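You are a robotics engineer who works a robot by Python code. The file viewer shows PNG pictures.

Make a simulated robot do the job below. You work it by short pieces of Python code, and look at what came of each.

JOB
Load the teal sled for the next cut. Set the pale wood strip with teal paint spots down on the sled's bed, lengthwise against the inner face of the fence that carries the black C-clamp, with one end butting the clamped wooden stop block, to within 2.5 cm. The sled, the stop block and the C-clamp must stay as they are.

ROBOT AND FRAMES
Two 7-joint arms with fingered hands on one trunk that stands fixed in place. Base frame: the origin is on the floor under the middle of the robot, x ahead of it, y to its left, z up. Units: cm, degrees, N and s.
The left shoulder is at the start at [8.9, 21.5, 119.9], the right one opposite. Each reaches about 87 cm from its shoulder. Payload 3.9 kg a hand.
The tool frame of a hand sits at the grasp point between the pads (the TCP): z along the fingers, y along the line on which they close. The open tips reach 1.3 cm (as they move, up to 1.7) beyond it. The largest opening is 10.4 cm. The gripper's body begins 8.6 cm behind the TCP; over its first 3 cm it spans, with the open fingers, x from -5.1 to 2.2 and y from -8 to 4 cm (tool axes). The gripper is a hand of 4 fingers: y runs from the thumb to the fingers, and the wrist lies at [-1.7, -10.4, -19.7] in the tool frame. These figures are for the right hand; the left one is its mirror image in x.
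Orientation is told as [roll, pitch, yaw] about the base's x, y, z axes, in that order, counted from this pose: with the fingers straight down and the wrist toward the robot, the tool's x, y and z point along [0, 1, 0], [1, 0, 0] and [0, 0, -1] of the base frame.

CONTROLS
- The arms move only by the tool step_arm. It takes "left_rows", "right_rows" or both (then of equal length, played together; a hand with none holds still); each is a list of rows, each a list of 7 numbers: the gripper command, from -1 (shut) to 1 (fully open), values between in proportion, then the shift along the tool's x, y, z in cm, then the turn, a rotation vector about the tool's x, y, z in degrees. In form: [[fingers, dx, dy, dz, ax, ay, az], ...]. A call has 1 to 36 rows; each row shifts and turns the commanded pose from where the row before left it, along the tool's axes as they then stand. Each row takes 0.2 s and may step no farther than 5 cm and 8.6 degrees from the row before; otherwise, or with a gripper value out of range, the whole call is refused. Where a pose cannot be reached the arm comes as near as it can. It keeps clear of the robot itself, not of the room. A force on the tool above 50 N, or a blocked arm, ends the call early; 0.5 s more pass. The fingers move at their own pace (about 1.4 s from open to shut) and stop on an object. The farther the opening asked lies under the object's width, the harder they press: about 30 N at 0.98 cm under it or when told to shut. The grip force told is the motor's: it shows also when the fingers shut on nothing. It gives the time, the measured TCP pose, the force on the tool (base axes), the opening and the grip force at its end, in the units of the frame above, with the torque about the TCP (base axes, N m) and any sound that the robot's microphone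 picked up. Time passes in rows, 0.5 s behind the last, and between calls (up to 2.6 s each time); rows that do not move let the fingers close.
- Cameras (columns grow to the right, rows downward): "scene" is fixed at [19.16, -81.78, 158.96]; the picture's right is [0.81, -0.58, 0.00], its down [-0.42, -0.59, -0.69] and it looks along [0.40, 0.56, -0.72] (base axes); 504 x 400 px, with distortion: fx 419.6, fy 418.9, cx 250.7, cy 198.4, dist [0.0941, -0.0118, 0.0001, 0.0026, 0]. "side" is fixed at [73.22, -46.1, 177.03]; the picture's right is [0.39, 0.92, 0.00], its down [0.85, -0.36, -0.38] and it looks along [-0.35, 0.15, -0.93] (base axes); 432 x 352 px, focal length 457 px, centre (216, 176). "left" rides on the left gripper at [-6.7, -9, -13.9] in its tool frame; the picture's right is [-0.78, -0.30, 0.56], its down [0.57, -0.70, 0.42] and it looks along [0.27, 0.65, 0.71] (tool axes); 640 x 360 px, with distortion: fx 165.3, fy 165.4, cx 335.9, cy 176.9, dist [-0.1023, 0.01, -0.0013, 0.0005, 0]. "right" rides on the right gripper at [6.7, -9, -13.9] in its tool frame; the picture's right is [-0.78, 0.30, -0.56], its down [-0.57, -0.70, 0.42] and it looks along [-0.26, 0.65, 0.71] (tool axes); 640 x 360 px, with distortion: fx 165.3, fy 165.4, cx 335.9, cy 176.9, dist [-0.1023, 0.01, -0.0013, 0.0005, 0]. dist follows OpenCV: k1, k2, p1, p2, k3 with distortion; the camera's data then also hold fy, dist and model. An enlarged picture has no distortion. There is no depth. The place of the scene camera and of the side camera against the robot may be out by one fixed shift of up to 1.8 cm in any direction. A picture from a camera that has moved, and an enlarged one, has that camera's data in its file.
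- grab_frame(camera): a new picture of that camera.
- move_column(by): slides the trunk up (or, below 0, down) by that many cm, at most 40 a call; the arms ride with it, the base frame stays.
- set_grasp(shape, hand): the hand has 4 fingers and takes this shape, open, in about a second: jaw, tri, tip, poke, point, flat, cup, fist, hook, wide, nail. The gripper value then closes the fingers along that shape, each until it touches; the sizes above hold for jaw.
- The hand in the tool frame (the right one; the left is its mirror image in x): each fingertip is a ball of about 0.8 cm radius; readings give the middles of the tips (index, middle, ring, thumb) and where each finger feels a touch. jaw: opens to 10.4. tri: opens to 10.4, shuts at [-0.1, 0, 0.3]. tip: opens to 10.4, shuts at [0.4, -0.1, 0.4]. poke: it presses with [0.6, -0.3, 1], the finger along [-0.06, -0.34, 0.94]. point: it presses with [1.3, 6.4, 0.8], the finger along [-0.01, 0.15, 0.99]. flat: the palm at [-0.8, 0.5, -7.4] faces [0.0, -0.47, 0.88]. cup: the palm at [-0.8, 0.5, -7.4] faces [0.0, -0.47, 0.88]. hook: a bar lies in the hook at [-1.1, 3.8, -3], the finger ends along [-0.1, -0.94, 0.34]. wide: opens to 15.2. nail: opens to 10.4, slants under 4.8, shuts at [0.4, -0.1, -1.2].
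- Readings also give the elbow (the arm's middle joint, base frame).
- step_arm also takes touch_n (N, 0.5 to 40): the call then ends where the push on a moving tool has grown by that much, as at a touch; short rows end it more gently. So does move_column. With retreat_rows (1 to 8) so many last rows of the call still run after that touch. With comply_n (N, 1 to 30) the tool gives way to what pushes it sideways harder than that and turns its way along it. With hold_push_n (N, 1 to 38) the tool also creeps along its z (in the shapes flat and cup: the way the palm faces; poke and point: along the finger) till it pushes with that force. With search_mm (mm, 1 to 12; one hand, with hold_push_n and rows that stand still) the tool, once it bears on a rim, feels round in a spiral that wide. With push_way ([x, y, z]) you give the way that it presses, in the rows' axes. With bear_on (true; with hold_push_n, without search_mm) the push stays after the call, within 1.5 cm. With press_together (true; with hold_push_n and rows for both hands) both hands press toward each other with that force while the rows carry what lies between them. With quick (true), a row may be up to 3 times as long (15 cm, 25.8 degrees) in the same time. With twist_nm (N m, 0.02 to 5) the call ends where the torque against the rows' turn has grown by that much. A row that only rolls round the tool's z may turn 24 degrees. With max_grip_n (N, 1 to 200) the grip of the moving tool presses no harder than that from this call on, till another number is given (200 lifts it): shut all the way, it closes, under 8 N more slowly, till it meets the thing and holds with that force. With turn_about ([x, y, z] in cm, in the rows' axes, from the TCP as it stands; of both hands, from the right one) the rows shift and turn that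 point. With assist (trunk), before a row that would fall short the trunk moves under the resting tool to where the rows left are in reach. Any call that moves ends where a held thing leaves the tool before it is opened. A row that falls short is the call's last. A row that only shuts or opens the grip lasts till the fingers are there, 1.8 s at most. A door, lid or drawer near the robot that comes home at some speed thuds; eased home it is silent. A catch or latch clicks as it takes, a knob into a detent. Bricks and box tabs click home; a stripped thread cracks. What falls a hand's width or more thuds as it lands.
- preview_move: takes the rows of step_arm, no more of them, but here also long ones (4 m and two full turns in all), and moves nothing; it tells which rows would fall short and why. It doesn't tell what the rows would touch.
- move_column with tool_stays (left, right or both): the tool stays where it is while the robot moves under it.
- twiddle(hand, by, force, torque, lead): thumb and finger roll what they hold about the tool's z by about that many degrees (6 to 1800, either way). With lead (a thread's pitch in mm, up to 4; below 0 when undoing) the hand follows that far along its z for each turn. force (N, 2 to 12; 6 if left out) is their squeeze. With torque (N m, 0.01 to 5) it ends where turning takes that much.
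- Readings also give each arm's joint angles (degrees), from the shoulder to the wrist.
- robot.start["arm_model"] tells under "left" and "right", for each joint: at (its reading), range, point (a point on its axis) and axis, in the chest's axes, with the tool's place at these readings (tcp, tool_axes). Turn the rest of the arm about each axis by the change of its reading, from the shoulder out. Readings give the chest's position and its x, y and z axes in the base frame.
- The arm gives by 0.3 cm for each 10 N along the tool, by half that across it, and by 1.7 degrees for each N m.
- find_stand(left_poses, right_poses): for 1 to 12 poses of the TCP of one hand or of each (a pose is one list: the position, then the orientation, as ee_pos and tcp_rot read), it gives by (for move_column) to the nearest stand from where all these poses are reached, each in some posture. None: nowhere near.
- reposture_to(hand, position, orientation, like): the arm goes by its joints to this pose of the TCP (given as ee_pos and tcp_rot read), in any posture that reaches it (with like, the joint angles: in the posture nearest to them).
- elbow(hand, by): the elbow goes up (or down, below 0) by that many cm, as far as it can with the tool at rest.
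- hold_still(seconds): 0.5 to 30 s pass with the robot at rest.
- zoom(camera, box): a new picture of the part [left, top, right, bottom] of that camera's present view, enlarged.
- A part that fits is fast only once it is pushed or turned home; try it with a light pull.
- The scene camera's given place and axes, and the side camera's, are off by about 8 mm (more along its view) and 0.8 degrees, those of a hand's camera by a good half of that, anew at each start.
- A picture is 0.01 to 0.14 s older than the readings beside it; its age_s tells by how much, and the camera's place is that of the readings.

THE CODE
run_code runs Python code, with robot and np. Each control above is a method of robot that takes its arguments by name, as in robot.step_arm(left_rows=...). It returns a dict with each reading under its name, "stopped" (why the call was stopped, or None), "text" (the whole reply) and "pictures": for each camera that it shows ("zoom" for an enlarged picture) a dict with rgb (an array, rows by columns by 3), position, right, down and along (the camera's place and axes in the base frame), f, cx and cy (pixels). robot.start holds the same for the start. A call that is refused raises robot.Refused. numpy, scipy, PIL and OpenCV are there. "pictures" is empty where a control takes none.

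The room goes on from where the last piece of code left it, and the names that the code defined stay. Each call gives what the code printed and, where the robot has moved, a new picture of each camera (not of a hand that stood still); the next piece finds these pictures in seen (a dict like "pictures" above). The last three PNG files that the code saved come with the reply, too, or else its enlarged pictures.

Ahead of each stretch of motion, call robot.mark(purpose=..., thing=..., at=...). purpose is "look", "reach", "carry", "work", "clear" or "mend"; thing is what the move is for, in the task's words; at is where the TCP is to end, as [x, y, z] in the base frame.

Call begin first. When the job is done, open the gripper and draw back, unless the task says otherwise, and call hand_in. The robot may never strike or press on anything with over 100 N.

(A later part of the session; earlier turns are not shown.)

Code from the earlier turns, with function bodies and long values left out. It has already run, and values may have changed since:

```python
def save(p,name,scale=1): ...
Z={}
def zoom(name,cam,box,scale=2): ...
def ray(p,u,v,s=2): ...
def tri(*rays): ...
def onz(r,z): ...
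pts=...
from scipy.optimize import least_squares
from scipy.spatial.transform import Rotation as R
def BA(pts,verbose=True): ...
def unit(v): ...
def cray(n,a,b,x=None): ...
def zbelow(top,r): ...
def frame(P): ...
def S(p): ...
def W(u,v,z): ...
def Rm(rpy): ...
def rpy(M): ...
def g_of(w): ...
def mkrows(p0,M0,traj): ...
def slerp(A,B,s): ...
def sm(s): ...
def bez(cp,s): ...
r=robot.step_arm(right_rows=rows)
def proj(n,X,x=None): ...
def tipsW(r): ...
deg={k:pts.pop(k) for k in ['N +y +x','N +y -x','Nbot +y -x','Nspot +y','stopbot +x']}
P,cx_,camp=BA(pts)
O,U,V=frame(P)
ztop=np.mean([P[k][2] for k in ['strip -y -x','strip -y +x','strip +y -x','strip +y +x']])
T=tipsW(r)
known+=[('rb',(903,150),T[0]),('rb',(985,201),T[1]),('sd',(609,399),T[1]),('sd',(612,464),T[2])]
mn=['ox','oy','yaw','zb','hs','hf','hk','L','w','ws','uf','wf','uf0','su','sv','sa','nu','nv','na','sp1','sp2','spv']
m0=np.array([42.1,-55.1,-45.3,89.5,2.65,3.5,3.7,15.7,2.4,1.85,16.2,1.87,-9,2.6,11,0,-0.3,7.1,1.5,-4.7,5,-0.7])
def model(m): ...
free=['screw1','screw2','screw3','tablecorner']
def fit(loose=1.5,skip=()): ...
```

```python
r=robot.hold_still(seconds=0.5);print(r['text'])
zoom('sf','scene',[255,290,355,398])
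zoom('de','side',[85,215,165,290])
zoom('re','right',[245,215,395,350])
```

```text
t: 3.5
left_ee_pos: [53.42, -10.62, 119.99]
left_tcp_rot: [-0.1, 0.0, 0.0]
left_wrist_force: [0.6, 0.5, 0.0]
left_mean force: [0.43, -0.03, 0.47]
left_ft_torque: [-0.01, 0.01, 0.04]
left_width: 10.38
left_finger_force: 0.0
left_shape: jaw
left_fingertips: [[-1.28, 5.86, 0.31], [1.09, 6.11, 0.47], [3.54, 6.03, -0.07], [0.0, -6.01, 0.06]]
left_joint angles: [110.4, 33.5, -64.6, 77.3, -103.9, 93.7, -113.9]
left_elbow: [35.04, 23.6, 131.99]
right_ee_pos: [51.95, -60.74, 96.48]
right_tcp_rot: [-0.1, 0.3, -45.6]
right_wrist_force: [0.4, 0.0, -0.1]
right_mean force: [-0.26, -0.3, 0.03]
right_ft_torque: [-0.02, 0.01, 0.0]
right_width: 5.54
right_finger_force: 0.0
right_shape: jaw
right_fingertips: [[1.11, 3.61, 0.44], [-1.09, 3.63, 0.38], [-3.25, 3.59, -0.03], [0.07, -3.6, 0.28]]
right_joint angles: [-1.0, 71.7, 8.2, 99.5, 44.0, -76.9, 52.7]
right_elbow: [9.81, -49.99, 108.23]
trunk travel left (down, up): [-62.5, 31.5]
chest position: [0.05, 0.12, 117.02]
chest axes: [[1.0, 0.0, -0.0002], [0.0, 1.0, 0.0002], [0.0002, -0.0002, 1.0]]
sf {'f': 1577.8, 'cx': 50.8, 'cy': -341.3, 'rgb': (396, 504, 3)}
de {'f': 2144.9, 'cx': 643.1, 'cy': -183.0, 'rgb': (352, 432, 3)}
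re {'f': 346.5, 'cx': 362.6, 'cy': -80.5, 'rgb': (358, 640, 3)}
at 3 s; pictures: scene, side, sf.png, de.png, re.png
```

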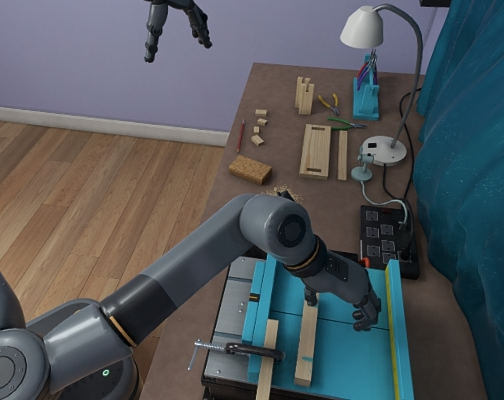

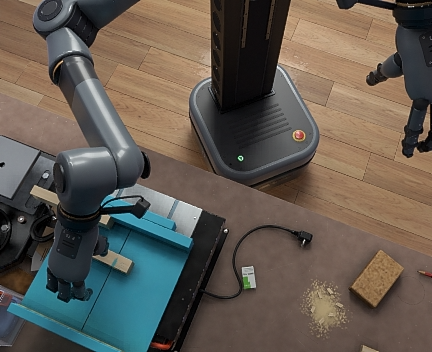

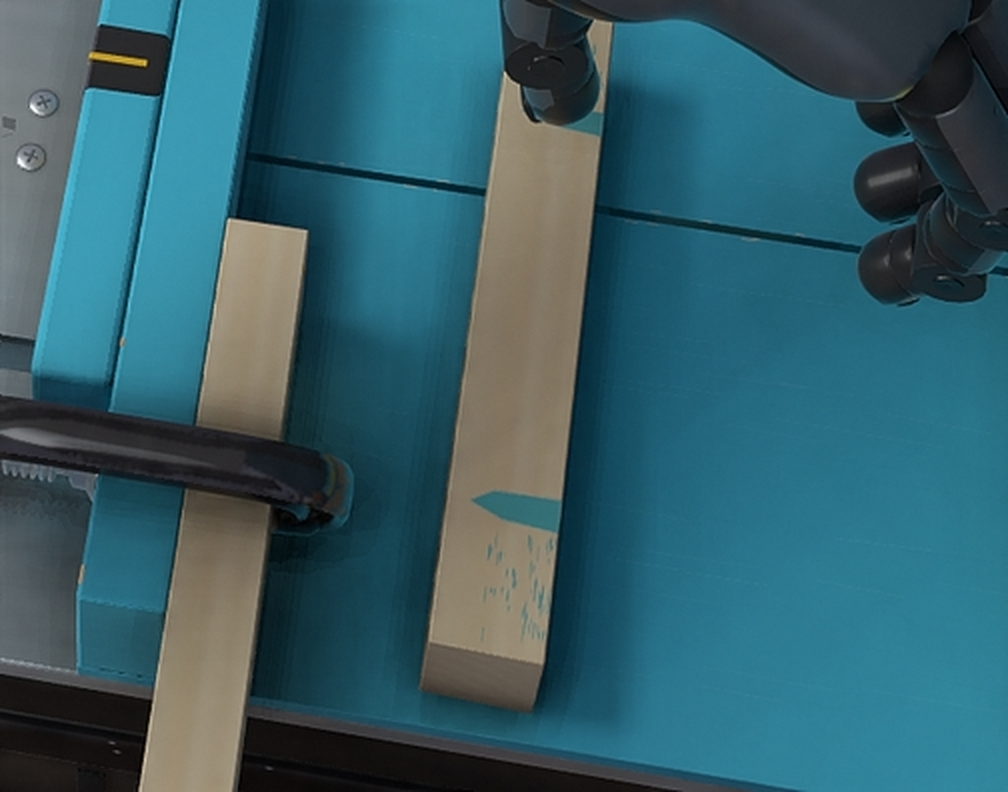

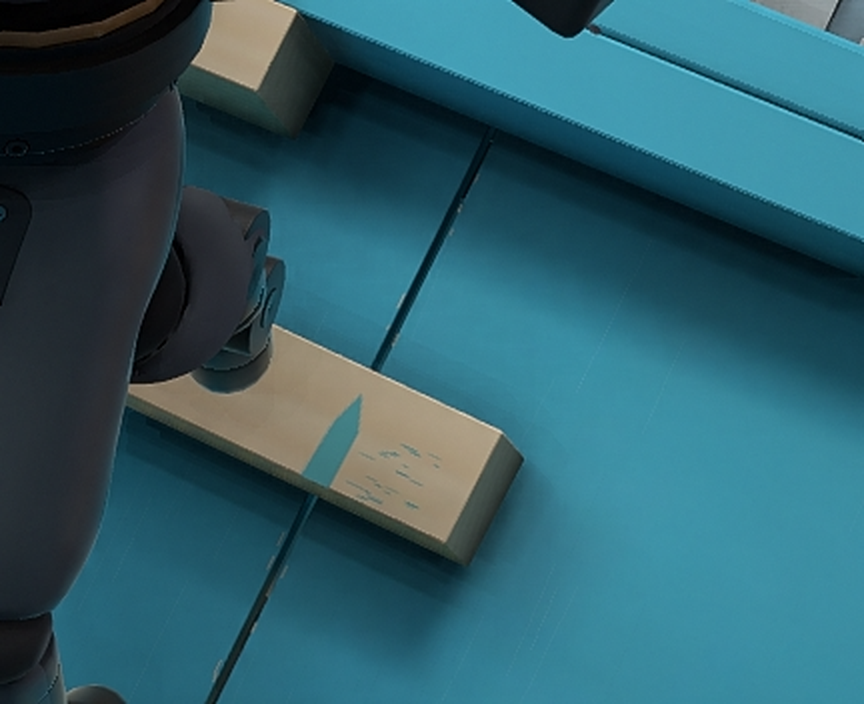

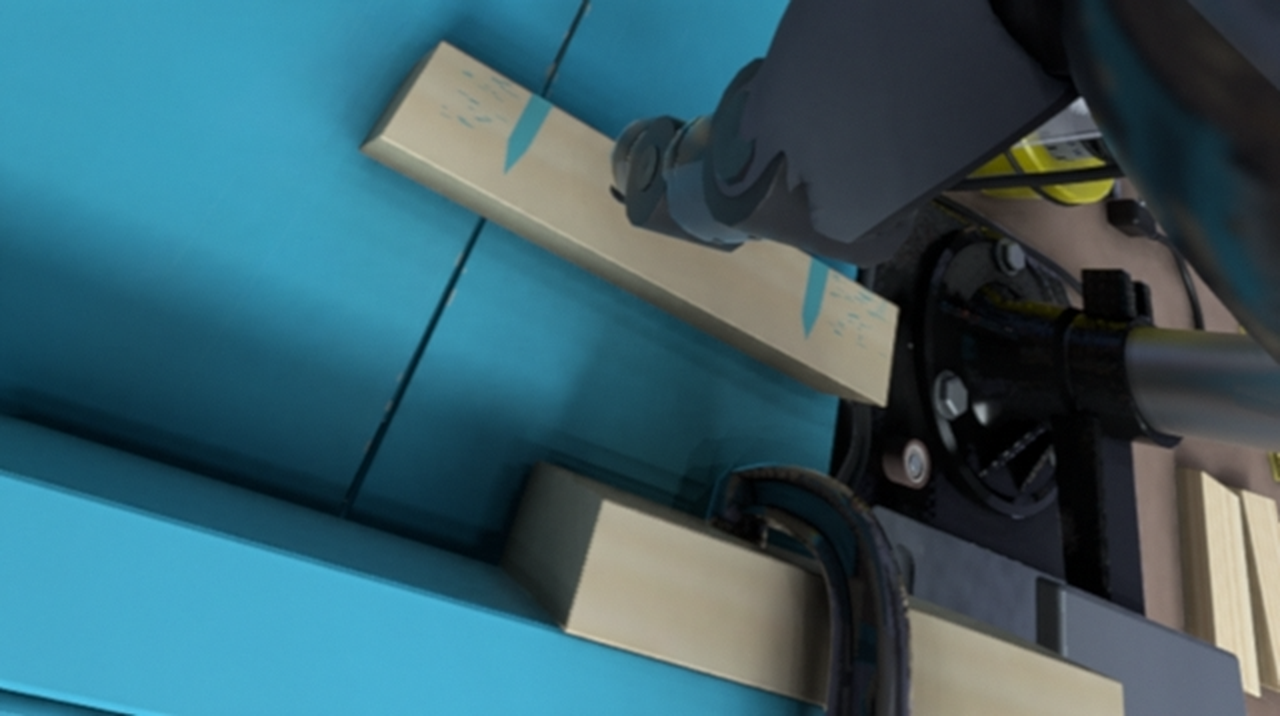

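```python
pts['N +y +x']=[('rb',551,358),('de',445,542)]
pts['N +y -x']=[('rb',468,482),('de',503,432)]
pts['Nbot +y -x']=[('rb',443,499),('de',523,458)]
pts['Nspot +y']=[('rb',632,532),('de',360,394)]
pts['Nspot -y']=[('rd',807,338),('sf',471,500)]
pts['N -y +x']=[('rd',898,307),('sf',544,664)]
pts['N -y -x']=[('rd',886,406),('sf',427,642)]
pts['Nbot -y -x']=[('sf',420,689)];pts['Nbot -y +x']=[('sf',533,712)]
X=fit()
X1=fit(1.0)
```

```text
29.71621846921953 [ 0.24  0.05  0.37  0.59 -0.11  0.18 -0.25  0.02 -0.33 -0.12  0.38 -0.2
 -0.1   0.08 -0.37 -0.45 -0.34 -0.13  0.29 -0.6   1.19  0.05  0.36  0.48
  0.32 -0.68 -0.05]
{'ox': 42.48, 'oy': -55.12, 'yaw': -44.98, 'zb': 89.48, 'hs': 2.61, 'hf': 3.55, 'hk': 3.68, 'L': 15.69, 'w': 2.4, 'ws': 1.82, 'uf': 16.2, 'wf': 1.88, 'uf0': -8.98, 'su': 2.62, 'sv': 11.0, 'sa': 0.14, 'nu': -0.5, 'nv': 6.93, 'na': 2.3, 'sp1': -4.69, 'sp2': 4.92, 'spv': -0.69}
[('fencebot', 'dc', [4.0, 0.7]), ('stopbot +x', 'rc', [-5.5, -2.4])]
36.06965785995078 [ 0.13  0.01  0.36  0.53 -0.07  0.14 -0.14 -0.02 -0.22 -0.12  0.27 -0.17
 -0.08  0.07 -0.24 -0.45 -0.22 -0.13  0.28 -0.59  1.21  0.04  0.37  0.43
  0.39 -0.66 -0.07]
{'ox': 42.47, 'oy': -55.13, 'yaw': -44.97, 'zb': 89.48, 'hs': 2.61, 'hf': 3.54, 'hk': 3.67, 'L': 15.69, 'w': 2.4, 'ws': 1.82, 'uf': 16.19, 'wf': 1.88, 'uf0': -8.97, 'su': 2.62, 'sv': 10.99, 'sa': 0.13, 'nu': -0.5, 'nv': 6.93, 'na': 2.29, 'sp1': -4.69, 'sp2': 4.92, 'spv': -0.69}
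[('fence +y +x', 'rc', [4.1, -0.7]), ('fencebot', 'dc', [4.2, 0.5]), ('stopbot +x', 'rc', [-5.6, -2.4]), ('tip', 'rb', [0.4, -4.4])]
at 3 s; pictures: none, as the robot has not moved
```

```python
cx_=X[:27];md=dict(zip(mn,X[27:]))
yaw=md['yaw'];V=np.array([np.cos(np.radians(yaw)),np.sin(np.radians(yaw)),0]);U=np.array([-V[1],V[0],0]);O=np.array([md['ox'],md['oy'],0]);zb=md['zb']
T=tipsW(r)
def onu(rr,u):
    o,d=rr;return o+d*((u-S(o)[0])/(d@U))
ut=S(T[3])
for px in [(523,100),(503,50),(501,0)]: print('thumb outline rel tip',(S(onu(cray('sf',*px),ut[0]))-ut).round(2))
an=np.radians(md['na'])
gp=W(md['nu']+1.1*np.cos(an),md['nv']+1.1*np.sin(an),zb+1.95)
Mg=Rm([0,0,yaw-md['na']])
p0=np.array(r['right_ee_pos']);M0=Rm(r['right_tcp_rot'])
n=9
up=gp.copy();up[2]=96.7
traj=[(bez([p0,up,up,gp],sm(i/n)),slerp(M0,Mg,min(1,i/6)),g_of(5.6+(4.8-5.6)*min(1,i/4))) for i in range(1,n+1)]
for t in traj: print(S(t[0]).round(2))
robot.mark(purpose='reach',thing='pale wood strip with teal paint spots',at=[float(a) for a in gp.round(1)])
r=robot.step_arm(right_rows=mkrows(p0,M0,traj))
def show(r):
    print({k:r[k] for k in r if k.startswith('right') and 'joint' not in k and 'elbow' not in k},'stopped',r['stopped'],'t',r['t']);print('sled frame',S(r['right_ee_pos']).round(2),[S(t).round(2).tolist() for t in tipsW(r)])
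show(r)
if r['stopped'] is None and np.linalg.norm(np.array(r['right_ee_pos'])-gp)<0.4 and np.linalg.norm(r['right_wrist_force'])<3:
    r=robot.step_arm(right_rows=[[-1,0,0,0,0,0,0]],max_grip_n=12)
    print(r['text']);show(r)
```

```text
thumb outline rel tip [-0.   -0.79 -0.91]
thumb outline rel tip [-0.   -1.41  1.04]
thumb outline rel tip [-0.   -1.62  3.02]
[ 2.51 10.3  96.5 ]
[ 2.02  9.44 96.54]
[ 1.46  8.48 96.52]
[ 1.02  7.71 96.27]
[ 0.75  7.25 95.64]
[ 0.64  7.04 94.56]
[ 0.6   6.99 93.19]
[ 0.6   6.98 91.96]
[ 0.6   6.98 91.43]
{'right_ee_pos': [47.94, -59.67, 91.59], 'right_tcp_rot': [0.0, -0.2, -47.4], 'right_wrist_force': [-0.4, -0.2, 0.1], 'right_ft_torque': [0.0, -0.01, -0.01], 'right_width': 4.85, 'right_finger_force': 0.0, 'right_shape': 'jaw', 'right_fingertips': [[0.98, 3.18, 0.44], [-1.03, 3.2, 0.35], [-3.21, 3.18, 0.04], [-0.03, -3.31, 0.32]]} stopped None t 5.7
sled frame [ 0.64  7.08 91.59] [[1.49, 10.3, 91.16], [-0.52, 10.23, 91.25], [-2.7, 10.12, 91.56], [0.75, 3.77, 91.26]]
t: 7.4
left_ee_pos: [53.42, -10.62, 119.99]
left_tcp_rot: [-0.1, 0.0, 0.0]
left_wrist_force: [-0.1, -0.1, -0.2]
left_mean force: [0.21, 0.14, -0.11]
left_ft_torque: [-0.02, -0.01, -0.01]
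left_width: 10.38
left_finger_force: 0.1
left_shape: jaw
left_fingertips: [[-1.28, 5.86, 0.31], [1.09, 6.11, 0.47], [3.54, 6.03, -0.07], [0.0, -6.01, 0.06]]
left_joint angles: [110.4, 33.5, -64.7, 77.4, -103.9, 93.7, -113.8]
left_elbow: [35.22, 23.19, 132.28]
right_ee_pos: [47.97, -59.67, 91.61]
right_tcp_rot: [0.0, -0.1, -47.3]
right_wrist_force: [-0.5, 0.1, 0.5]
right_mean force: [-0.13, 0.09, 0.35]
right_ft_torque: [0.01, 0.0, 0.01]
right_width: 1.94
right_finger_force: 11.7
right_shape: jaw
right_fingertips: [[0.79, 1.61, 0.3], [-1.13, 1.66, 0.41], [-3.14, 1.49, 0.06], [-0.07, -2.11, 0.32]]
right_touch: [[0.91, 0.98, 0.35], [-1.13, 0.94, 0.37], [-2.97, 0.84, 0.0], [0.07, -1.43, 0.22]]
right_joint angles: [-13.4, 66.1, 12.5, 107.1, 37.0, -73.9, 57.2]
right_elbow: [5.17, -48.95, 106.14]
right joints allow a turn about the tool's z of: [130.0, -140.0]
trunk travel left (down, up): [-62.5, 31.5]
chest position: [-0.05, 0.02, 117.24]
chest axes: [[1.0, 0.0, -0.0002], [0.0, 1.0, 0.0002], [0.0002, -0.0002, 1.0]]
{'right_ee_pos': [47.97, -59.67, 91.61], 'right_tcp_rot': [0.0, -0.1, -47.3], 'right_wrist_force': [-0.5, 0.1, 0.5], 'right_mean force': [-0.13, 0.09, 0.35], 'right_ft_torque': [0.01, 0.0, 0.01], 'right_width': 1.94, 'right_finger_force': 11.7, 'right_shape': 'jaw', 'right_fingertips': [[0.79, 1.61, 0.3], [-1.13, 1.66, 0.41], [-3.14, 1.49, 0.06], [-0.07, -2.11, 0.32]], 'right_touch': [[0.91, 0.98, 0.35], [-1.13, 0.94, 0.37], [-2.97, 0.84, 0.0], [0.07, -1.43, 0.22]]} stopped None t 7.4
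sled frame [ 0.67  7.1  91.61] [[1.39, 8.74, 91.31], [-0.53, 8.71, 91.2], [-2.53, 8.46, 91.55], [0.68, 4.99, 91.29]]
at 7 s; pictures: scene, right, side
```

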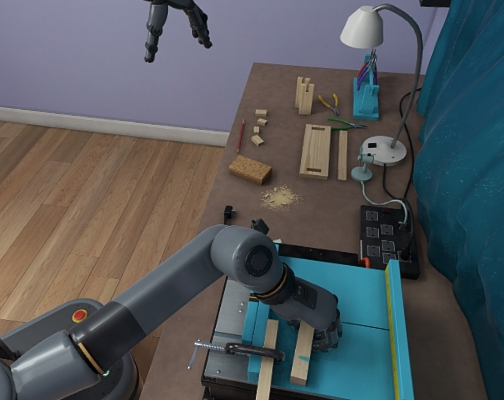

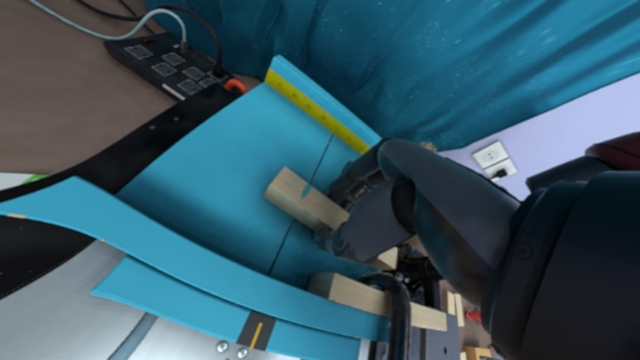

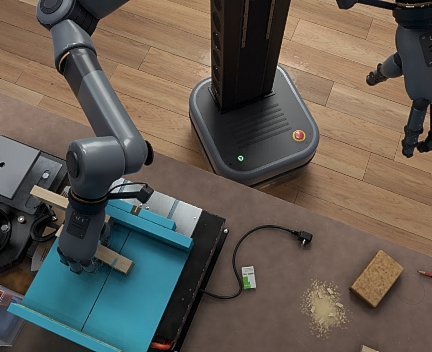

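```python
zoom('sg','scene',[255,290,355,398])
zoom('df','side',[85,215,165,290])
zoom('rf','right',[255,160,405,310])
```

```text
sg {'f': 1577.8, 'cx': 50.8, 'cy': -341.3, 'rgb': (396, 504, 3)}
df {'f': 2144.9, 'cx': 643.1, 'cy': -183.0, 'rgb': (352, 432, 3)}
rf {'f': 356.9, 'cx': 335.3, 'cy': 37.2, 'rgb': (358, 640, 3)}
at 7 s; pictures: sg.png, df.png, rf.png
```

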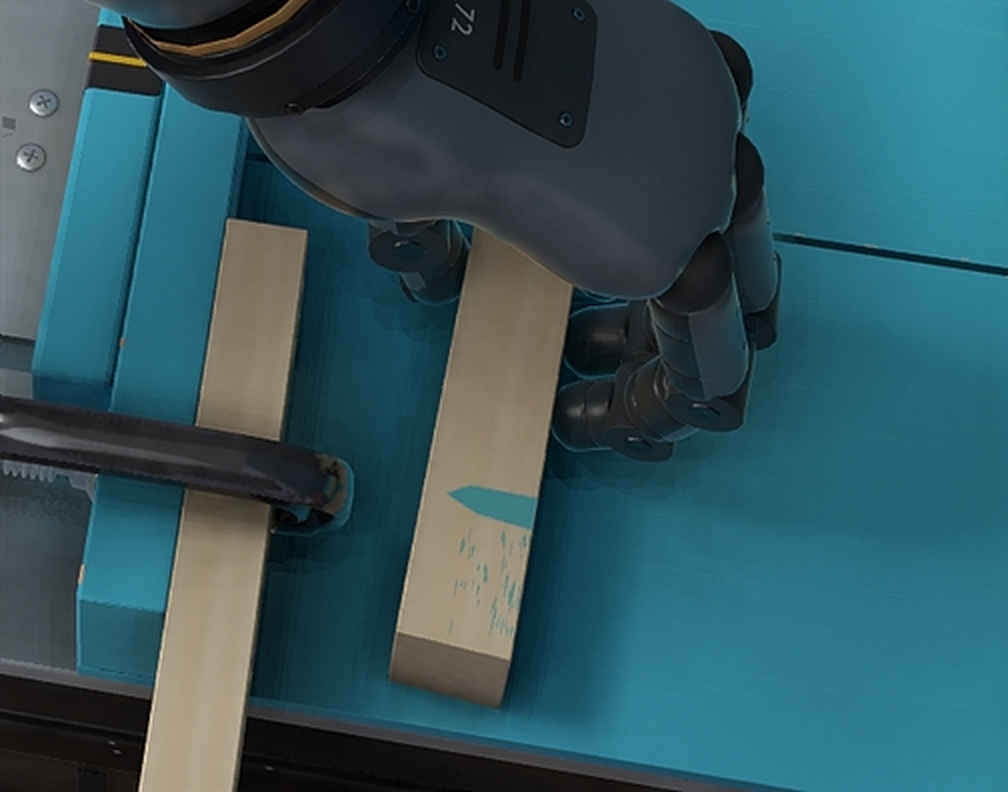

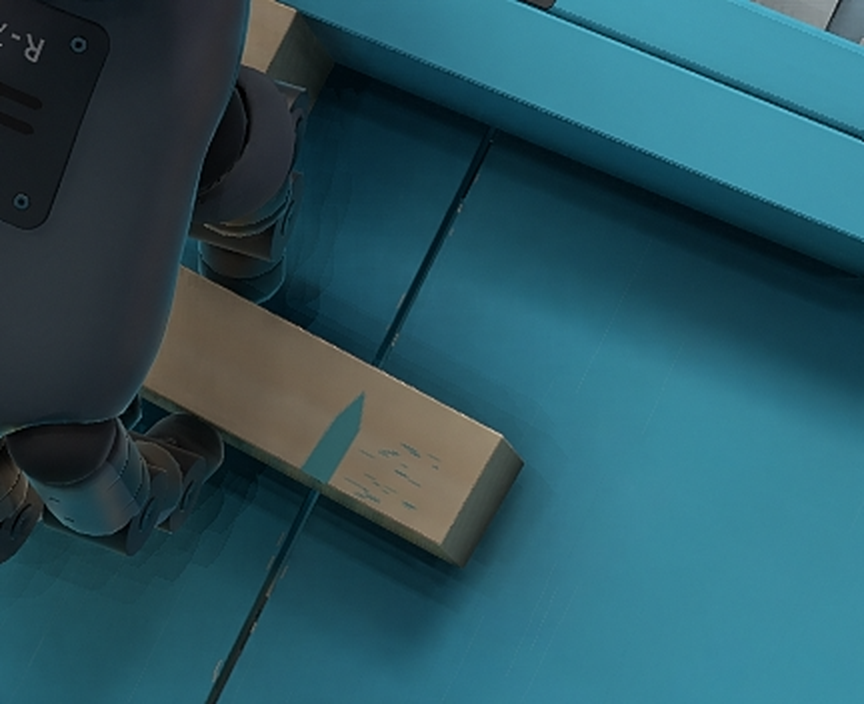

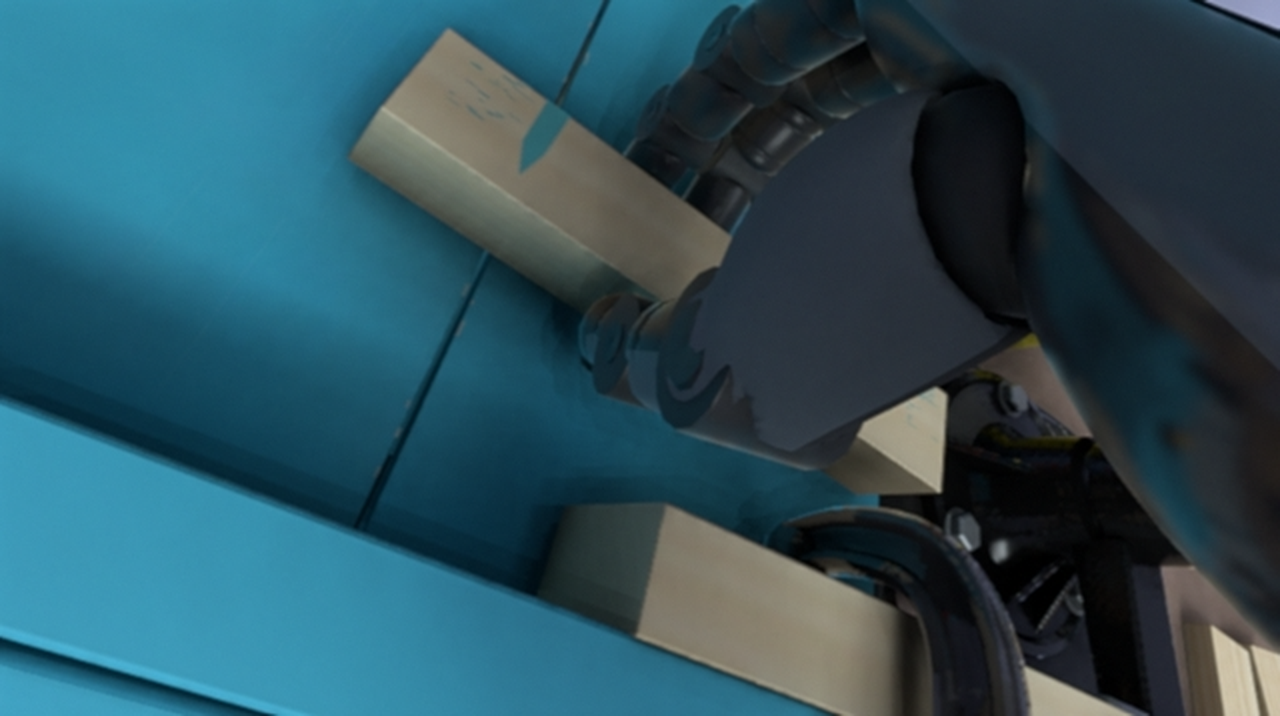

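```python
zt=zb+md['hs']
c1=[S(onz(cray(*o),zt)) for o in [('sg',398,632),('sg',511,659)]]
c2=[S(onz(cray(*o),zt)) for o in [('df',503,435),('df',442,544)]]
c3=[S(onz(cray(*o),zt)) for o in [('rf',385,107),('rf',448,29),('rf',941,493),('rf',947,395)]]
print(np.round(c1,2),np.round(c2,2),np.round(c3,2))
print('stop by hand cam',[S(onz(cray(*o),zb+md['hk'])).round(2) for o in [('rf',636,638),('rf',666,504)]])
e1=np.mean(c1,0);e2=np.mean(c2,0);cen=(e1+e2)/2;ang=np.degrees(np.arctan2(*(e2-e1)[[1,0]]))
print(cen,ang,np.linalg.norm(e2-e1))
T=tipsW(r);ut=S(T[3])
for px in [(400,285),(370,250),(369,225)]: print('thumb outline rel tip',(S(onu(cray('sg',*px),ut[0]))-ut).round(2))
for px in [(285,245),(301,175),(308,90),(275,80)]: print('thumb outline rel tip (side)',(S(onu(cray('df',*px),ut[0]+0.85))-ut).round(2))
for px in [(582,362),(597,392),(630,402),(680,430)]: print('thumb outline rel tip (hand)',(S(onu(cray('rf',*px),ut[0]+0.7))-ut).round(2))
```

```text
[[-8.22  4.77 92.09]
 [-8.39  7.14 92.09]] [[ 7.42  6.11 92.09]
 [ 7.25  8.5  92.09]] [[ 7.44  6.31 92.09]
 [ 7.27  8.61 92.09]
 [-8.14  4.79 92.09]
 [-8.34  7.2  92.09]]
stop by hand cam [array([1.000e-02, 5.000e-02, 9.316e+01]), array([3.000e-02, 1.900e+00, 9.316e+01])]
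[-0.48288141  6.62879543 92.09133971] 4.920662640446945 15.694822475393755
thumb outline rel tip [-0.   -0.93 -1.28]
thumb outline rel tip [-0.   -1.72  0.16]
thumb outline rel tip [-0.   -1.81  1.3 ]
thumb outline rel tip (side) [ 0.85 -0.75  0.39]
thumb outline rel tip (side) [ 0.85 -1.99  1.56]
thumb outline rel tip (side) [ 0.85 -3.26  3.68]
thumb outline rel tip (side) [ 0.85 -2.82  5.82]
thumb outline rel tip (hand) [ 0.7  -0.85 -0.37]
thumb outline rel tip (hand) [ 0.7  -1.6   0.76]
thumb outline rel tip (hand) [ 0.7  -1.94  2.15]
thumb outline rel tip (hand) [ 0.7  -2.54  3.93]
at 7 s; pictures: none, as the robot has not moved
```

```python
p0=np.array(r['right_ee_pos']);M0=Rm(r['right_tcp_rot'])
cW=W(*cen)
off=M0.T@(cW-p0)
Mp=R.from_euler('z',ang,degrees=True).as_matrix()@M0
tgt=W(md['L']/2+0.65,3.4+1.2,zt)
pp=tgt-Mp@off
print(rpy(Mp),pp,S(pp))
a0=S(p0);a1=S(pp)
cps=[a0,a0+[0,0.2,2.6],a0+[5,0.2,2.4],a1+[0,0,2.6],a1+[0,0,0.45]]
n=11
traj=[(W(*bez(cps,sm(i/n))),slerp(M0,Mp,sm(min(1,i/(n-3)))),-1) for i in range(1,n+1)]
ax=M0.T@(np.cos(np.radians(ang))*U+np.sin(np.radians(ang))*V)
for q,N,g in traj: print(S(q).round(2),'end',S(q+N@(off-ax*md['L']/2)).round(2))
rows=mkrows(p0,M0,traj)
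robot.mark(purpose='carry',thing='pale wood strip with teal paint spots',at=[float(a) for a in pp.round(1)])
r=robot.step_arm(right_rows=rows);show(r)
if r['stopped'] is None:
    r=robot.step_arm(right_rows=[[-1,0,0,0.2,0,0,0]]*2+[[-1,0,0,0.12,0,0,0]]*2,touch_n=2);print(r['text']);show(r)
zoom('sh','scene',[245,235,345,343])
zoom('dg','side',[100,195,200,285])
zoom('rg','right',[235,170,415,340])
```

```text
[  0.          -0.1        -42.37933736] [ 52.83638081 -51.78797795  91.61      ] [ 9.68061075  4.96751965 91.61      ]
[ 0.68  7.11 91.84] end [-8.29  6.01 92.32]
[ 0.88  7.15 92.4 ] end [-8.1   6.13 92.88]
[ 1.52  7.16 93.02] end [-7.47  6.26 93.5 ]
[ 2.75  7.05 93.52] end [-6.26  6.3  94.  ]
[ 4.44  6.77 93.79] end [-4.58  6.16 94.27]
[ 6.26  6.31 93.82] end [-2.76  5.82 94.3 ]
[ 7.86  5.78 93.62] end [-1.17  5.38 94.1 ]
[ 8.95  5.33 93.22] end [-8.00e-02  4.96e+00  9.37e+01]
[ 9.51  5.06 92.71] end [ 0.48  4.69 93.19]
[ 9.67  4.97 92.25] end [ 0.64  4.61 92.73]
[ 9.68  4.97 92.06] end [ 0.65  4.6  92.54]
{'right_ee_pos': [52.65, -51.89, 91.91], 'right_tcp_rot': [0.4, 0.0, -42.3], 'right_wrist_force': [0.6, -0.1, -0.3], 'right_ft_torque': [0.02, -0.04, 0.0], 'right_width': 1.69, 'right_finger_force': 11.9, 'right_shape': 'jaw', 'right_fingertips': [[0.79, 1.61, 0.3], [-1.08, 1.5, 0.39], [-3.12, 1.4, -0.04], [-0.01, -2.07, 0.32]], 'right_touch': [[0.82, 1.01, 0.38], [-1.17, 0.98, 0.38], [-2.96, 0.76, -0.01], [0.01, -1.38, 0.29]]} stopped None t 9.9
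sled frame [ 9.48  4.91 91.91] [[10.34, 6.48, 91.62], [8.47, 6.46, 91.51], [6.43, 6.45, 91.93], [9.37, 2.84, 91.59]]
t: 11.6
left_ee_pos: [53.42, -10.6, 120.0]
left_tcp_rot: [-0.1, 0.0, 0.0]
left_wrist_force: [-0.9, 0.2, 0.5]
left_ft_torque: [-0.01, 0.01, -0.02]
left_width: 10.38
left_finger_force: 0.1
left_shape: jaw
left_fingertips: [[-1.28, 5.86, 0.31], [1.09, 6.11, 0.47], [3.54, 6.03, -0.07], [0.0, -6.01, 0.06]]
left_joint angles: [110.2, 33.6, -64.8, 77.7, -104.0, 93.6, -113.6]
left_elbow: [35.27, 23.2, 132.17]
right_ee_pos: [52.79, -51.83, 91.48]
right_tcp_rot: [0.4, 0.0, -42.3]
right_wrist_force: [0.8, 0.0, 0.2]
right_ft_torque: [0.02, 0.06, 0.0]
right_width: 1.85
right_finger_force: 12.1
right_shape: jaw
right_fingertips: [[0.79, 1.61, 0.3], [-1.08, 1.5, 0.39], [-3.11, 1.43, 0.2], [0.1, -2.04, 0.32]]
right_touch: [[0.85, 1.13, 0.42], [-1.08, 0.84, 0.36], [-3.07, 0.87, 0.1], [-0.07, -1.39, 0.3]]
right_joint angles: [-2.0, 66.3, -0.5, 109.8, 34.5, -77.0, 62.3]
right_elbow: [9.11, -48.95, 105.79]
right joints allow a turn about the tool's z of: [120.0, -210.0]
trunk travel left (down, up): [-62.7, 31.3]
chest position: [-0.09, -0.04, 117.41]
chest axes: [[1.0, 0.0, -0.0001], [0.0, 1.0, 0.0001], [0.0001, -0.0001, 1.0]]
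stopped in row 4 (right hand): the force on the tool changed by as much as was asked; the commanded pose now lies on the row's line, as far along as the tool got
{'right_ee_pos': [52.79, -51.83, 91.48], 'right_tcp_rot': [0.4, 0.0, -42.3], 'right_wrist_force': [0.8, 0.0, 0.2], 'right_ft_torque': [0.02, 0.06, 0.0], 'right_width': 1.85, 'right_finger_force': 12.1, 'right_shape': 'jaw', 'right_fingertips': [[0.79, 1.61, 0.3], [-1.08, 1.5, 0.39], [-3.11, 1.43, 0.2], [0.1, -2.04, 0.32]], 'right_touch': [[0.85, 1.13, 0.42], [-1.08, 0.84, 0.36], [-3.07, 0.87, 0.1], [-0.07, -1.39, 0.3]]} stopped stopped in row 4 (right hand): the force on the tool changed by as much as was asked; the commanded pose now lies on the row's line, as far along as the tool got t 11.6
sled frame [ 9.62  4.96 91.48] [[10.48, 6.54, 91.19], [8.61, 6.51, 91.08], [6.58, 6.54, 91.26], [9.62, 2.92, 91.16]]
sh {'f': 1552.8, 'cx': 89.2, 'cy': -134.7, 'rgb': (396, 504, 3)}
dg {'f': 1787.4, 'cx': 474.1, 'cy': -74.3, 'rgb': (352, 432, 3)}
rg {'f': 292.3, 'cx': 345.3, 'cy': 12.5, 'rgb': (358, 640, 3)}
at 12 s; pictures: scene, right, side, sh.png, dg.png, rg.png
```

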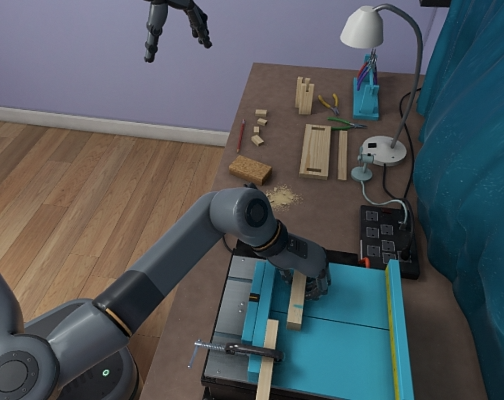

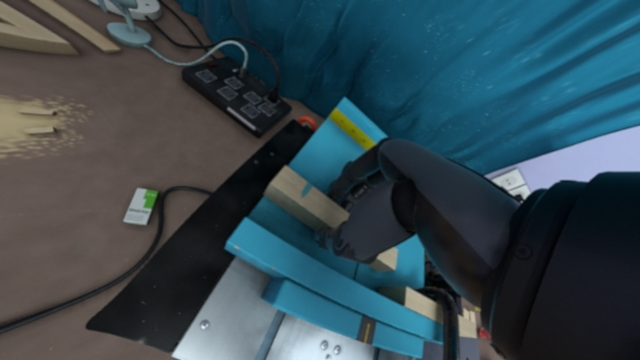

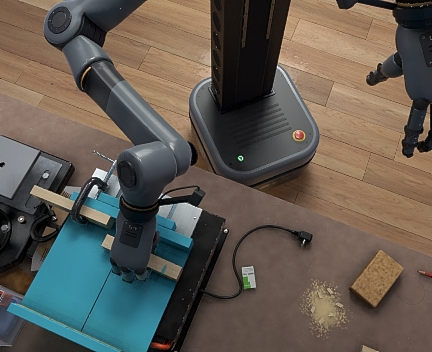

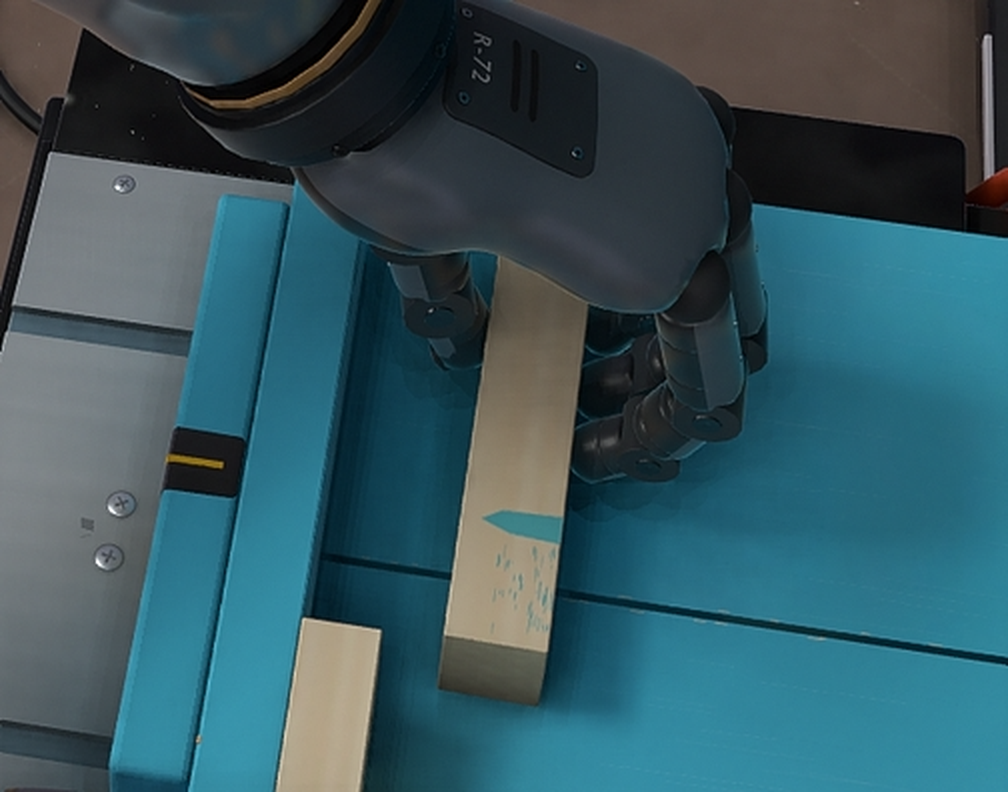

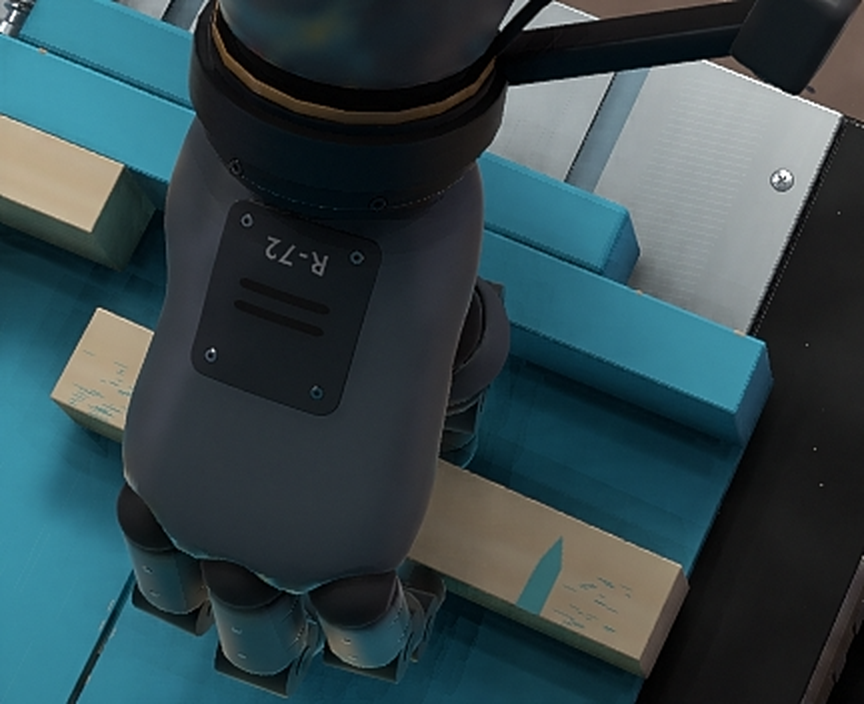

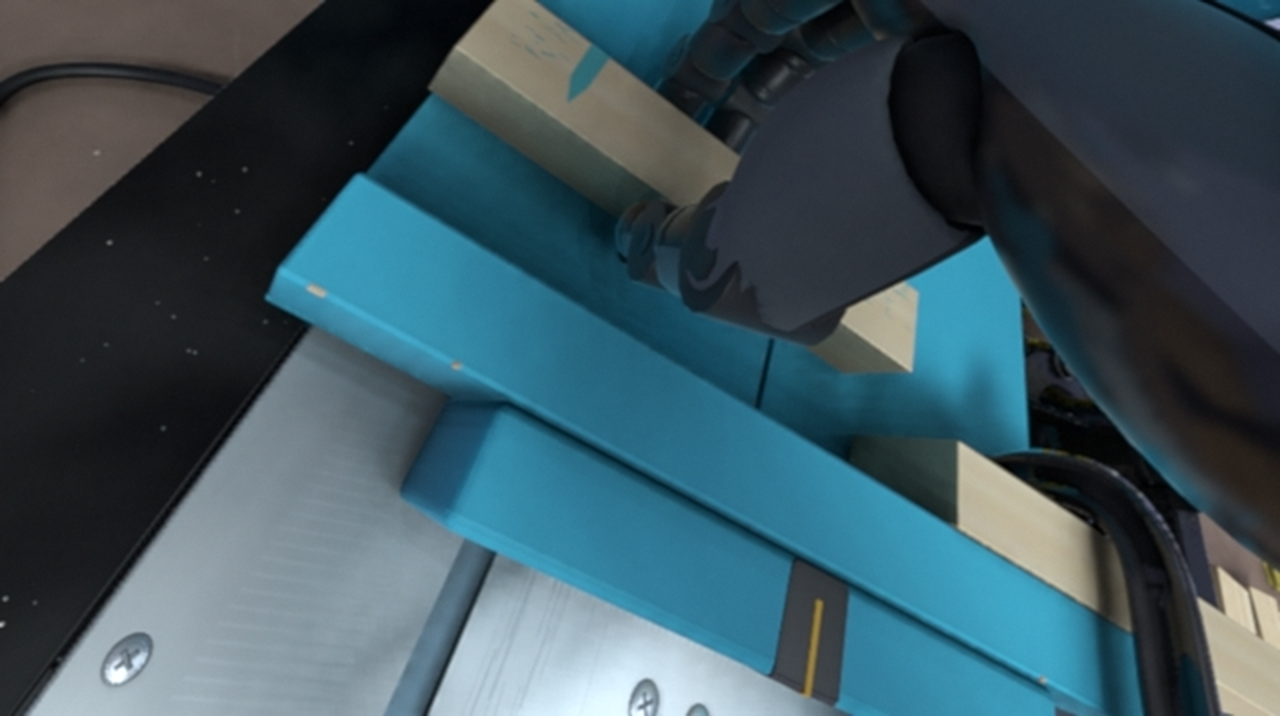

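```python
print([S(onz(cray(*o),zt)).round(2) for o in [('sh',444,634),('sh',547,652),('dg',99,308),('dg',51,397),('dg',682,566),('dg',640,662),('rg',913,371),('rg',918,292),('rg',455,48)]])
print('stop',[S(onz(cray(*o),zb+md['hk'])).round(2) for o in [('sh',303,618),('sh',381,629),('dg',124,164),('dg',92,232),('rg',957,526),('rg',959,441)]])
print('tri',S(tri(cray('sh',444,634),cray('dg',99,308))[0]),S(tri(cray('sh',547,652),cray('dg',51,397))[0]))
p0=np.array(r['right_ee_pos']);M0=Rm(r['right_tcp_rot'])
# tip positions in the tool frame against the opening
ws=[1.85,4.85,5.54,10.34]
tt=np.array([[[0.79,1.61,0.3],[-1.08,1.5,0.39],[-3.11,1.43,0.1],[0.1,-2.04,0.32]],
 [[0.98,3.18,0.44],[-1.03,3.2,0.35],[-3.21,3.18,0.04],[-0.03,-3.31,0.32]],
 [[1.11,3.61,0.44],[-1.09,3.63,0.38],[-3.25,3.59,-0.03],[0.07,-3.6,0.28]],
 [[1.18,5.93,0.28],[-1.1,5.99,0.39],[-3.47,5.98,0.05],[-0.04,-5.88,0.07]]])
def tipsT(w): return np.array([[np.interp(w,ws,tt[:,i,j]) for j in range(3)] for i in range(4)])
th=32;wf=5.6
Mt=R.from_rotvec(U*np.radians(th)).as_matrix()@Rm([0,0,yaw])
if (Mt[:,1])[2]>0: Mt=R.from_rotvec(-U*np.radians(th)).as_matrix()@Rm([0,0,yaw])
l=unit(Mt@(tipsT(wf)[0]-tipsT(wf)[2]));axx=np.cross(l,U)
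Mt=R.from_rotvec(unit(axx)*np.arcsin(np.linalg.norm(axx))).as_matrix()@Mt
print(rpy(Mt))
wl=[3.2,3.2,3.2,3.2,3.6,4.1,4.8,5.6,5.6]
n=len(wl)
F0=S(p0+M0@tipsT(3.2)[1]);F1=np.array([8.5,7.0,zb+1.55])
traj=[]
for i,w in enumerate(wl):
    s=sm((i+1)/n);N=slerp(M0,Mt,s)
    F=F0+(F1-F0)*sm(max(0,(i+1)/n*2-1))+np.array([0,0,0.7*np.sin(np.pi*s)])
    q=W(*F)-N@tipsT(w)[1]
    traj.append((q,N,g_of(w)))
    tw=[S(q+N@t) for t in tipsT(w)]
    outl=[S(q+N@(tipsT(w)[3]+np.array([0,a,-b]))) for a,b in [(-0.9,-0.5),(-1.7,0.4),(-2.0,1.7),(-2.6,3.9)]]
    print(i,S(q).round(2),'thumb',tw[3].round(2),'fingers',[t[1:].round(2).tolist() for t in tw[:3]],'outline',[o[1:].round(1).tolist() for o in outl])
rows=mkrows(p0,M0,traj)
print(np.round(rows,2))
pv=robot.preview_move(right_rows=rows+mkrows(traj[-1][0],Mt,[(traj[-1][0]-4*V-0.7*U,Mt,g_of(wf))]));print(pv['text'])
```

```text
[array([ 0.7 ,  3.26, 92.09]), array([ 0.64,  5.67, 92.09]), array([ 0.72,  3.26, 92.09]), array([ 0.66,  5.67, 92.09]), array([16.4 ,  3.66, 92.09]), array([16.39,  6.1 , 92.09]), array([ 0.8 ,  3.59, 92.09]), array([ 0.8 ,  5.93, 92.09]), array([16.43,  3.87, 92.09])]
stop [array([-0.000e+00,  1.000e-02,  9.316e+01]), array([1.000e-02, 1.820e+00, 9.316e+01]), array([-3.000e-02, -3.000e-02,  9.316e+01]), array([4.000e-02, 1.800e+00, 9.316e+01]), array([ 0.18,  0.31, 93.16]), array([ 0.15,  2.12, 93.16])]
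tri [ 0.71528099  3.25899909 92.06959638] [ 0.65125345  5.66582563 92.07030687]
[  6.26454912  31.98633718 -44.68418521]
0 [ 9.62  4.97 91.6 ] thumb [ 9.55  2.36 91.33] fingers [[7.24, 91.2], [7.28, 91.18], [7.33, 91.45]] outline [[1.4, 90.8], [0.7, 91.8], [0.4, 93.1], [-0.2, 95.3]]
1 [ 9.63  5.01 91.92] thumb [ 9.58  2.38 91.79] fingers [[7.26, 91.42], [7.28, 91.37], [7.33, 91.63]] outline [[1.4, 91.4], [0.7, 92.3], [0.5, 93.6], [0.1, 95.9]]
2 [ 9.65  5.06 92.34] thumb [ 9.62  2.43 92.4 ] fingers [[7.28, 91.68], [7.28, 91.61], [7.33, 91.84]] outline [[1.5, 92.0], [0.8, 93.0], [0.7, 94.4], [0.4, 96.6]]
3 [ 9.66  5.15 92.71] thumb [ 9.66  2.53 93.  ] fingers [[7.31, 91.87], [7.28, 91.78], [7.32, 91.97]] outline [[1.5, 92.7], [1.0, 93.8], [1.0, 95.1], [0.9, 97.4]]
4 [ 9.65  5.03 92.98] thumb [ 9.65  2.29 93.57] fingers [[7.31, 91.87], [7.27, 91.77], [7.31, 91.94]] outline [[1.3, 93.4], [0.8, 94.5], [0.9, 95.8], [1.1, 98.1]]
5 [ 9.61  4.83 93.11] thumb [ 9.61  1.96 94.02] fingers [[7.24, 91.7], [7.2, 91.59], [7.25, 91.72]] outline [[0.9, 93.9], [0.6, 95.1], [0.8, 96.4], [1.1, 98.6]]
6 [ 9.54  4.52 93.21] thumb [ 9.52  1.46 94.47] fingers [[7.13, 91.43], [7.12, 91.33], [7.16, 91.43]] outline [[0.4, 94.5], [0.1, 95.6], [0.5, 96.9], [1.0, 99.1]]
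7 [ 9.55  4.14 93.42] thumb [ 9.63  0.89 95.05] fingers [[7.09, 91.28], [7.03, 91.12], [7.1, 91.29]] outline [[-0.1, 95.1], [-0.4, 96.3], [0.0, 97.5], [0.7, 99.7]]
8 [ 9.53  4.15 93.39] thumb [ 9.61  0.93 95.09] fingers [[7.07, 91.2], [7.0, 91.03], [7.07, 91.2]] outline [[-0.1, 95.1], [-0.3, 96.3], [0.1, 97.6], [0.8, 99.8]]
[[-0.38  0.    0.01 -0.12  1.09  0.22  0.14]
 [-0.38  0.01  0.03 -0.32  2.92  0.59  0.38]
 [-0.38  0.02  0.03 -0.42  4.23  0.85  0.56]
 [-0.38  0.02  0.03 -0.38  5.02  1.01  0.66]
 [-0.31  0.01 -0.18 -0.24  5.28  1.06  0.69]
 [-0.21 -0.04 -0.23 -0.06  5.02  1.01  0.66]
 [-0.08 -0.06 -0.33  0.03  4.23  0.85  0.56]
 [ 0.08  0.01 -0.43 -0.    2.92  0.59  0.38]
 [ 0.08 -0.02  0.02  0.01  1.09  0.22  0.14]]
every row is in reach
right fingertips at the last pose, as now bent (base frame): [[50.2, -49.2, 92.3], [48.7, -50.4, 92.2], [47.3, -51.8, 92.3], [47.5, -47.5, 94.2]]
at 12 s; pictures: scene, side
```

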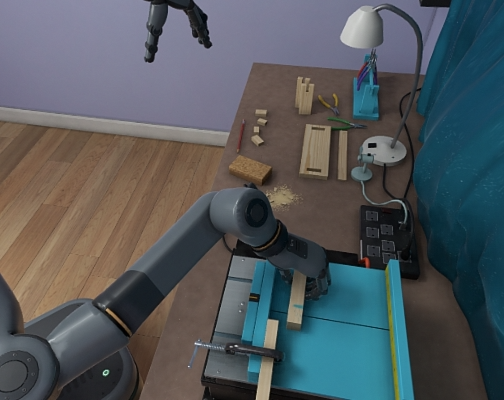

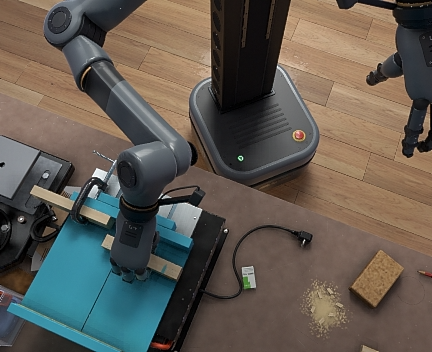

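```python
for i in range(4): rows[i][0]=g_of(3.1)
endp=traj[-1][0]-3.8*V-0.7*U
robot.mark(purpose='work',thing='pale wood strip: push it against the fence and the stop block',at=[float(a) for a in endp.round(1)])
r=robot.step_arm(right_rows=[[g_of(3.1),0,0,0,0,0,0]]+rows);print(r['text']);show(r)
zoom('si','scene',[245,235,345,343])
zoom('dh','side',[100,195,200,285])
zoom('rh','right',[235,150,415,320])
```

```text
t: 14.6
left_ee_pos: [53.43, -10.6, 120.0]
left_tcp_rot: [-0.1, 0.0, 0.0]
left_wrist_force: [0.3, -0.1, -1.0]
left_ft_torque: [0.02, 0.0, 0.01]
left_width: 10.38
left_finger_force: 0.0
left_shape: jaw
left_fingertips: [[-1.28, 5.86, 0.31], [1.09, 6.11, 0.47], [3.54, 6.03, -0.07], [0.0, -6.01, 0.06]]
left_joint angles: [110.2, 33.6, -64.8, 77.7, -104.0, 93.6, -113.6]
left_elbow: [35.27, 23.2, 132.17]
right_ee_pos: [52.27, -51.26, 93.53]
right_tcp_rot: [5.8, 31.5, -44.6]
right_wrist_force: [0.9, 0.0, 0.2]
right_ft_torque: [0.02, 0.01, 0.01]
right_width: 5.33
right_finger_force: 0.1
right_shape: jaw
right_fingertips: [[1.05, 3.47, 0.37], [-1.12, 3.52, 0.48], [-3.32, 3.51, 0.1], [0.05, -3.58, 0.37]]
right_joint angles: [19.0, 65.7, -1.7, 87.0, 65.0, -98.1, 51.4]
right_elbow: [16.82, -48.12, 107.15]
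right joints allow a turn about the tool's z of: [80.0, -90.0]
trunk travel left (down, up): [-62.7, 31.3]
chest position: [-0.08, -0.04, 117.41]
chest axes: [[1.0, 0.0, -0.0002], [0.0, 1.0, 0.0001], [0.0002, -0.0001, 1.0]]
{'right_ee_pos': [52.27, -51.26, 93.53], 'right_tcp_rot': [5.8, 31.5, -44.6], 'right_wrist_force': [0.9, 0.0, 0.2], 'right_ft_torque': [0.02, 0.01, 0.01], 'right_width': 5.33, 'right_finger_force': 0.1, 'right_shape': 'jaw', 'right_fingertips': [[1.05, 3.47, 0.37], [-1.12, 3.52, 0.48], [-3.32, 3.51, 0.1], [0.05, -3.58, 0.37]]} stopped None t 14.6
sled frame [ 9.65  4.19 93.53] [[10.75, 7.01, 91.49], [8.61, 6.89, 91.19], [6.38, 6.98, 91.33], [9.72, 0.95, 95.09]]
si {'f': 1552.8, 'cx': 89.2, 'cy': -134.7, 'rgb': (396, 504, 3)}
dh {'f': 1787.4, 'cx': 474.1, 'cy': -74.3, 'rgb': (352, 432, 3)}
rh {'f': 305.8, 'cx': 345.4, 'cy': 51.8, 'rgb': (358, 640, 3)}
at 15 s; pictures: scene, right, side, si.png, dh.png, rh.png
```

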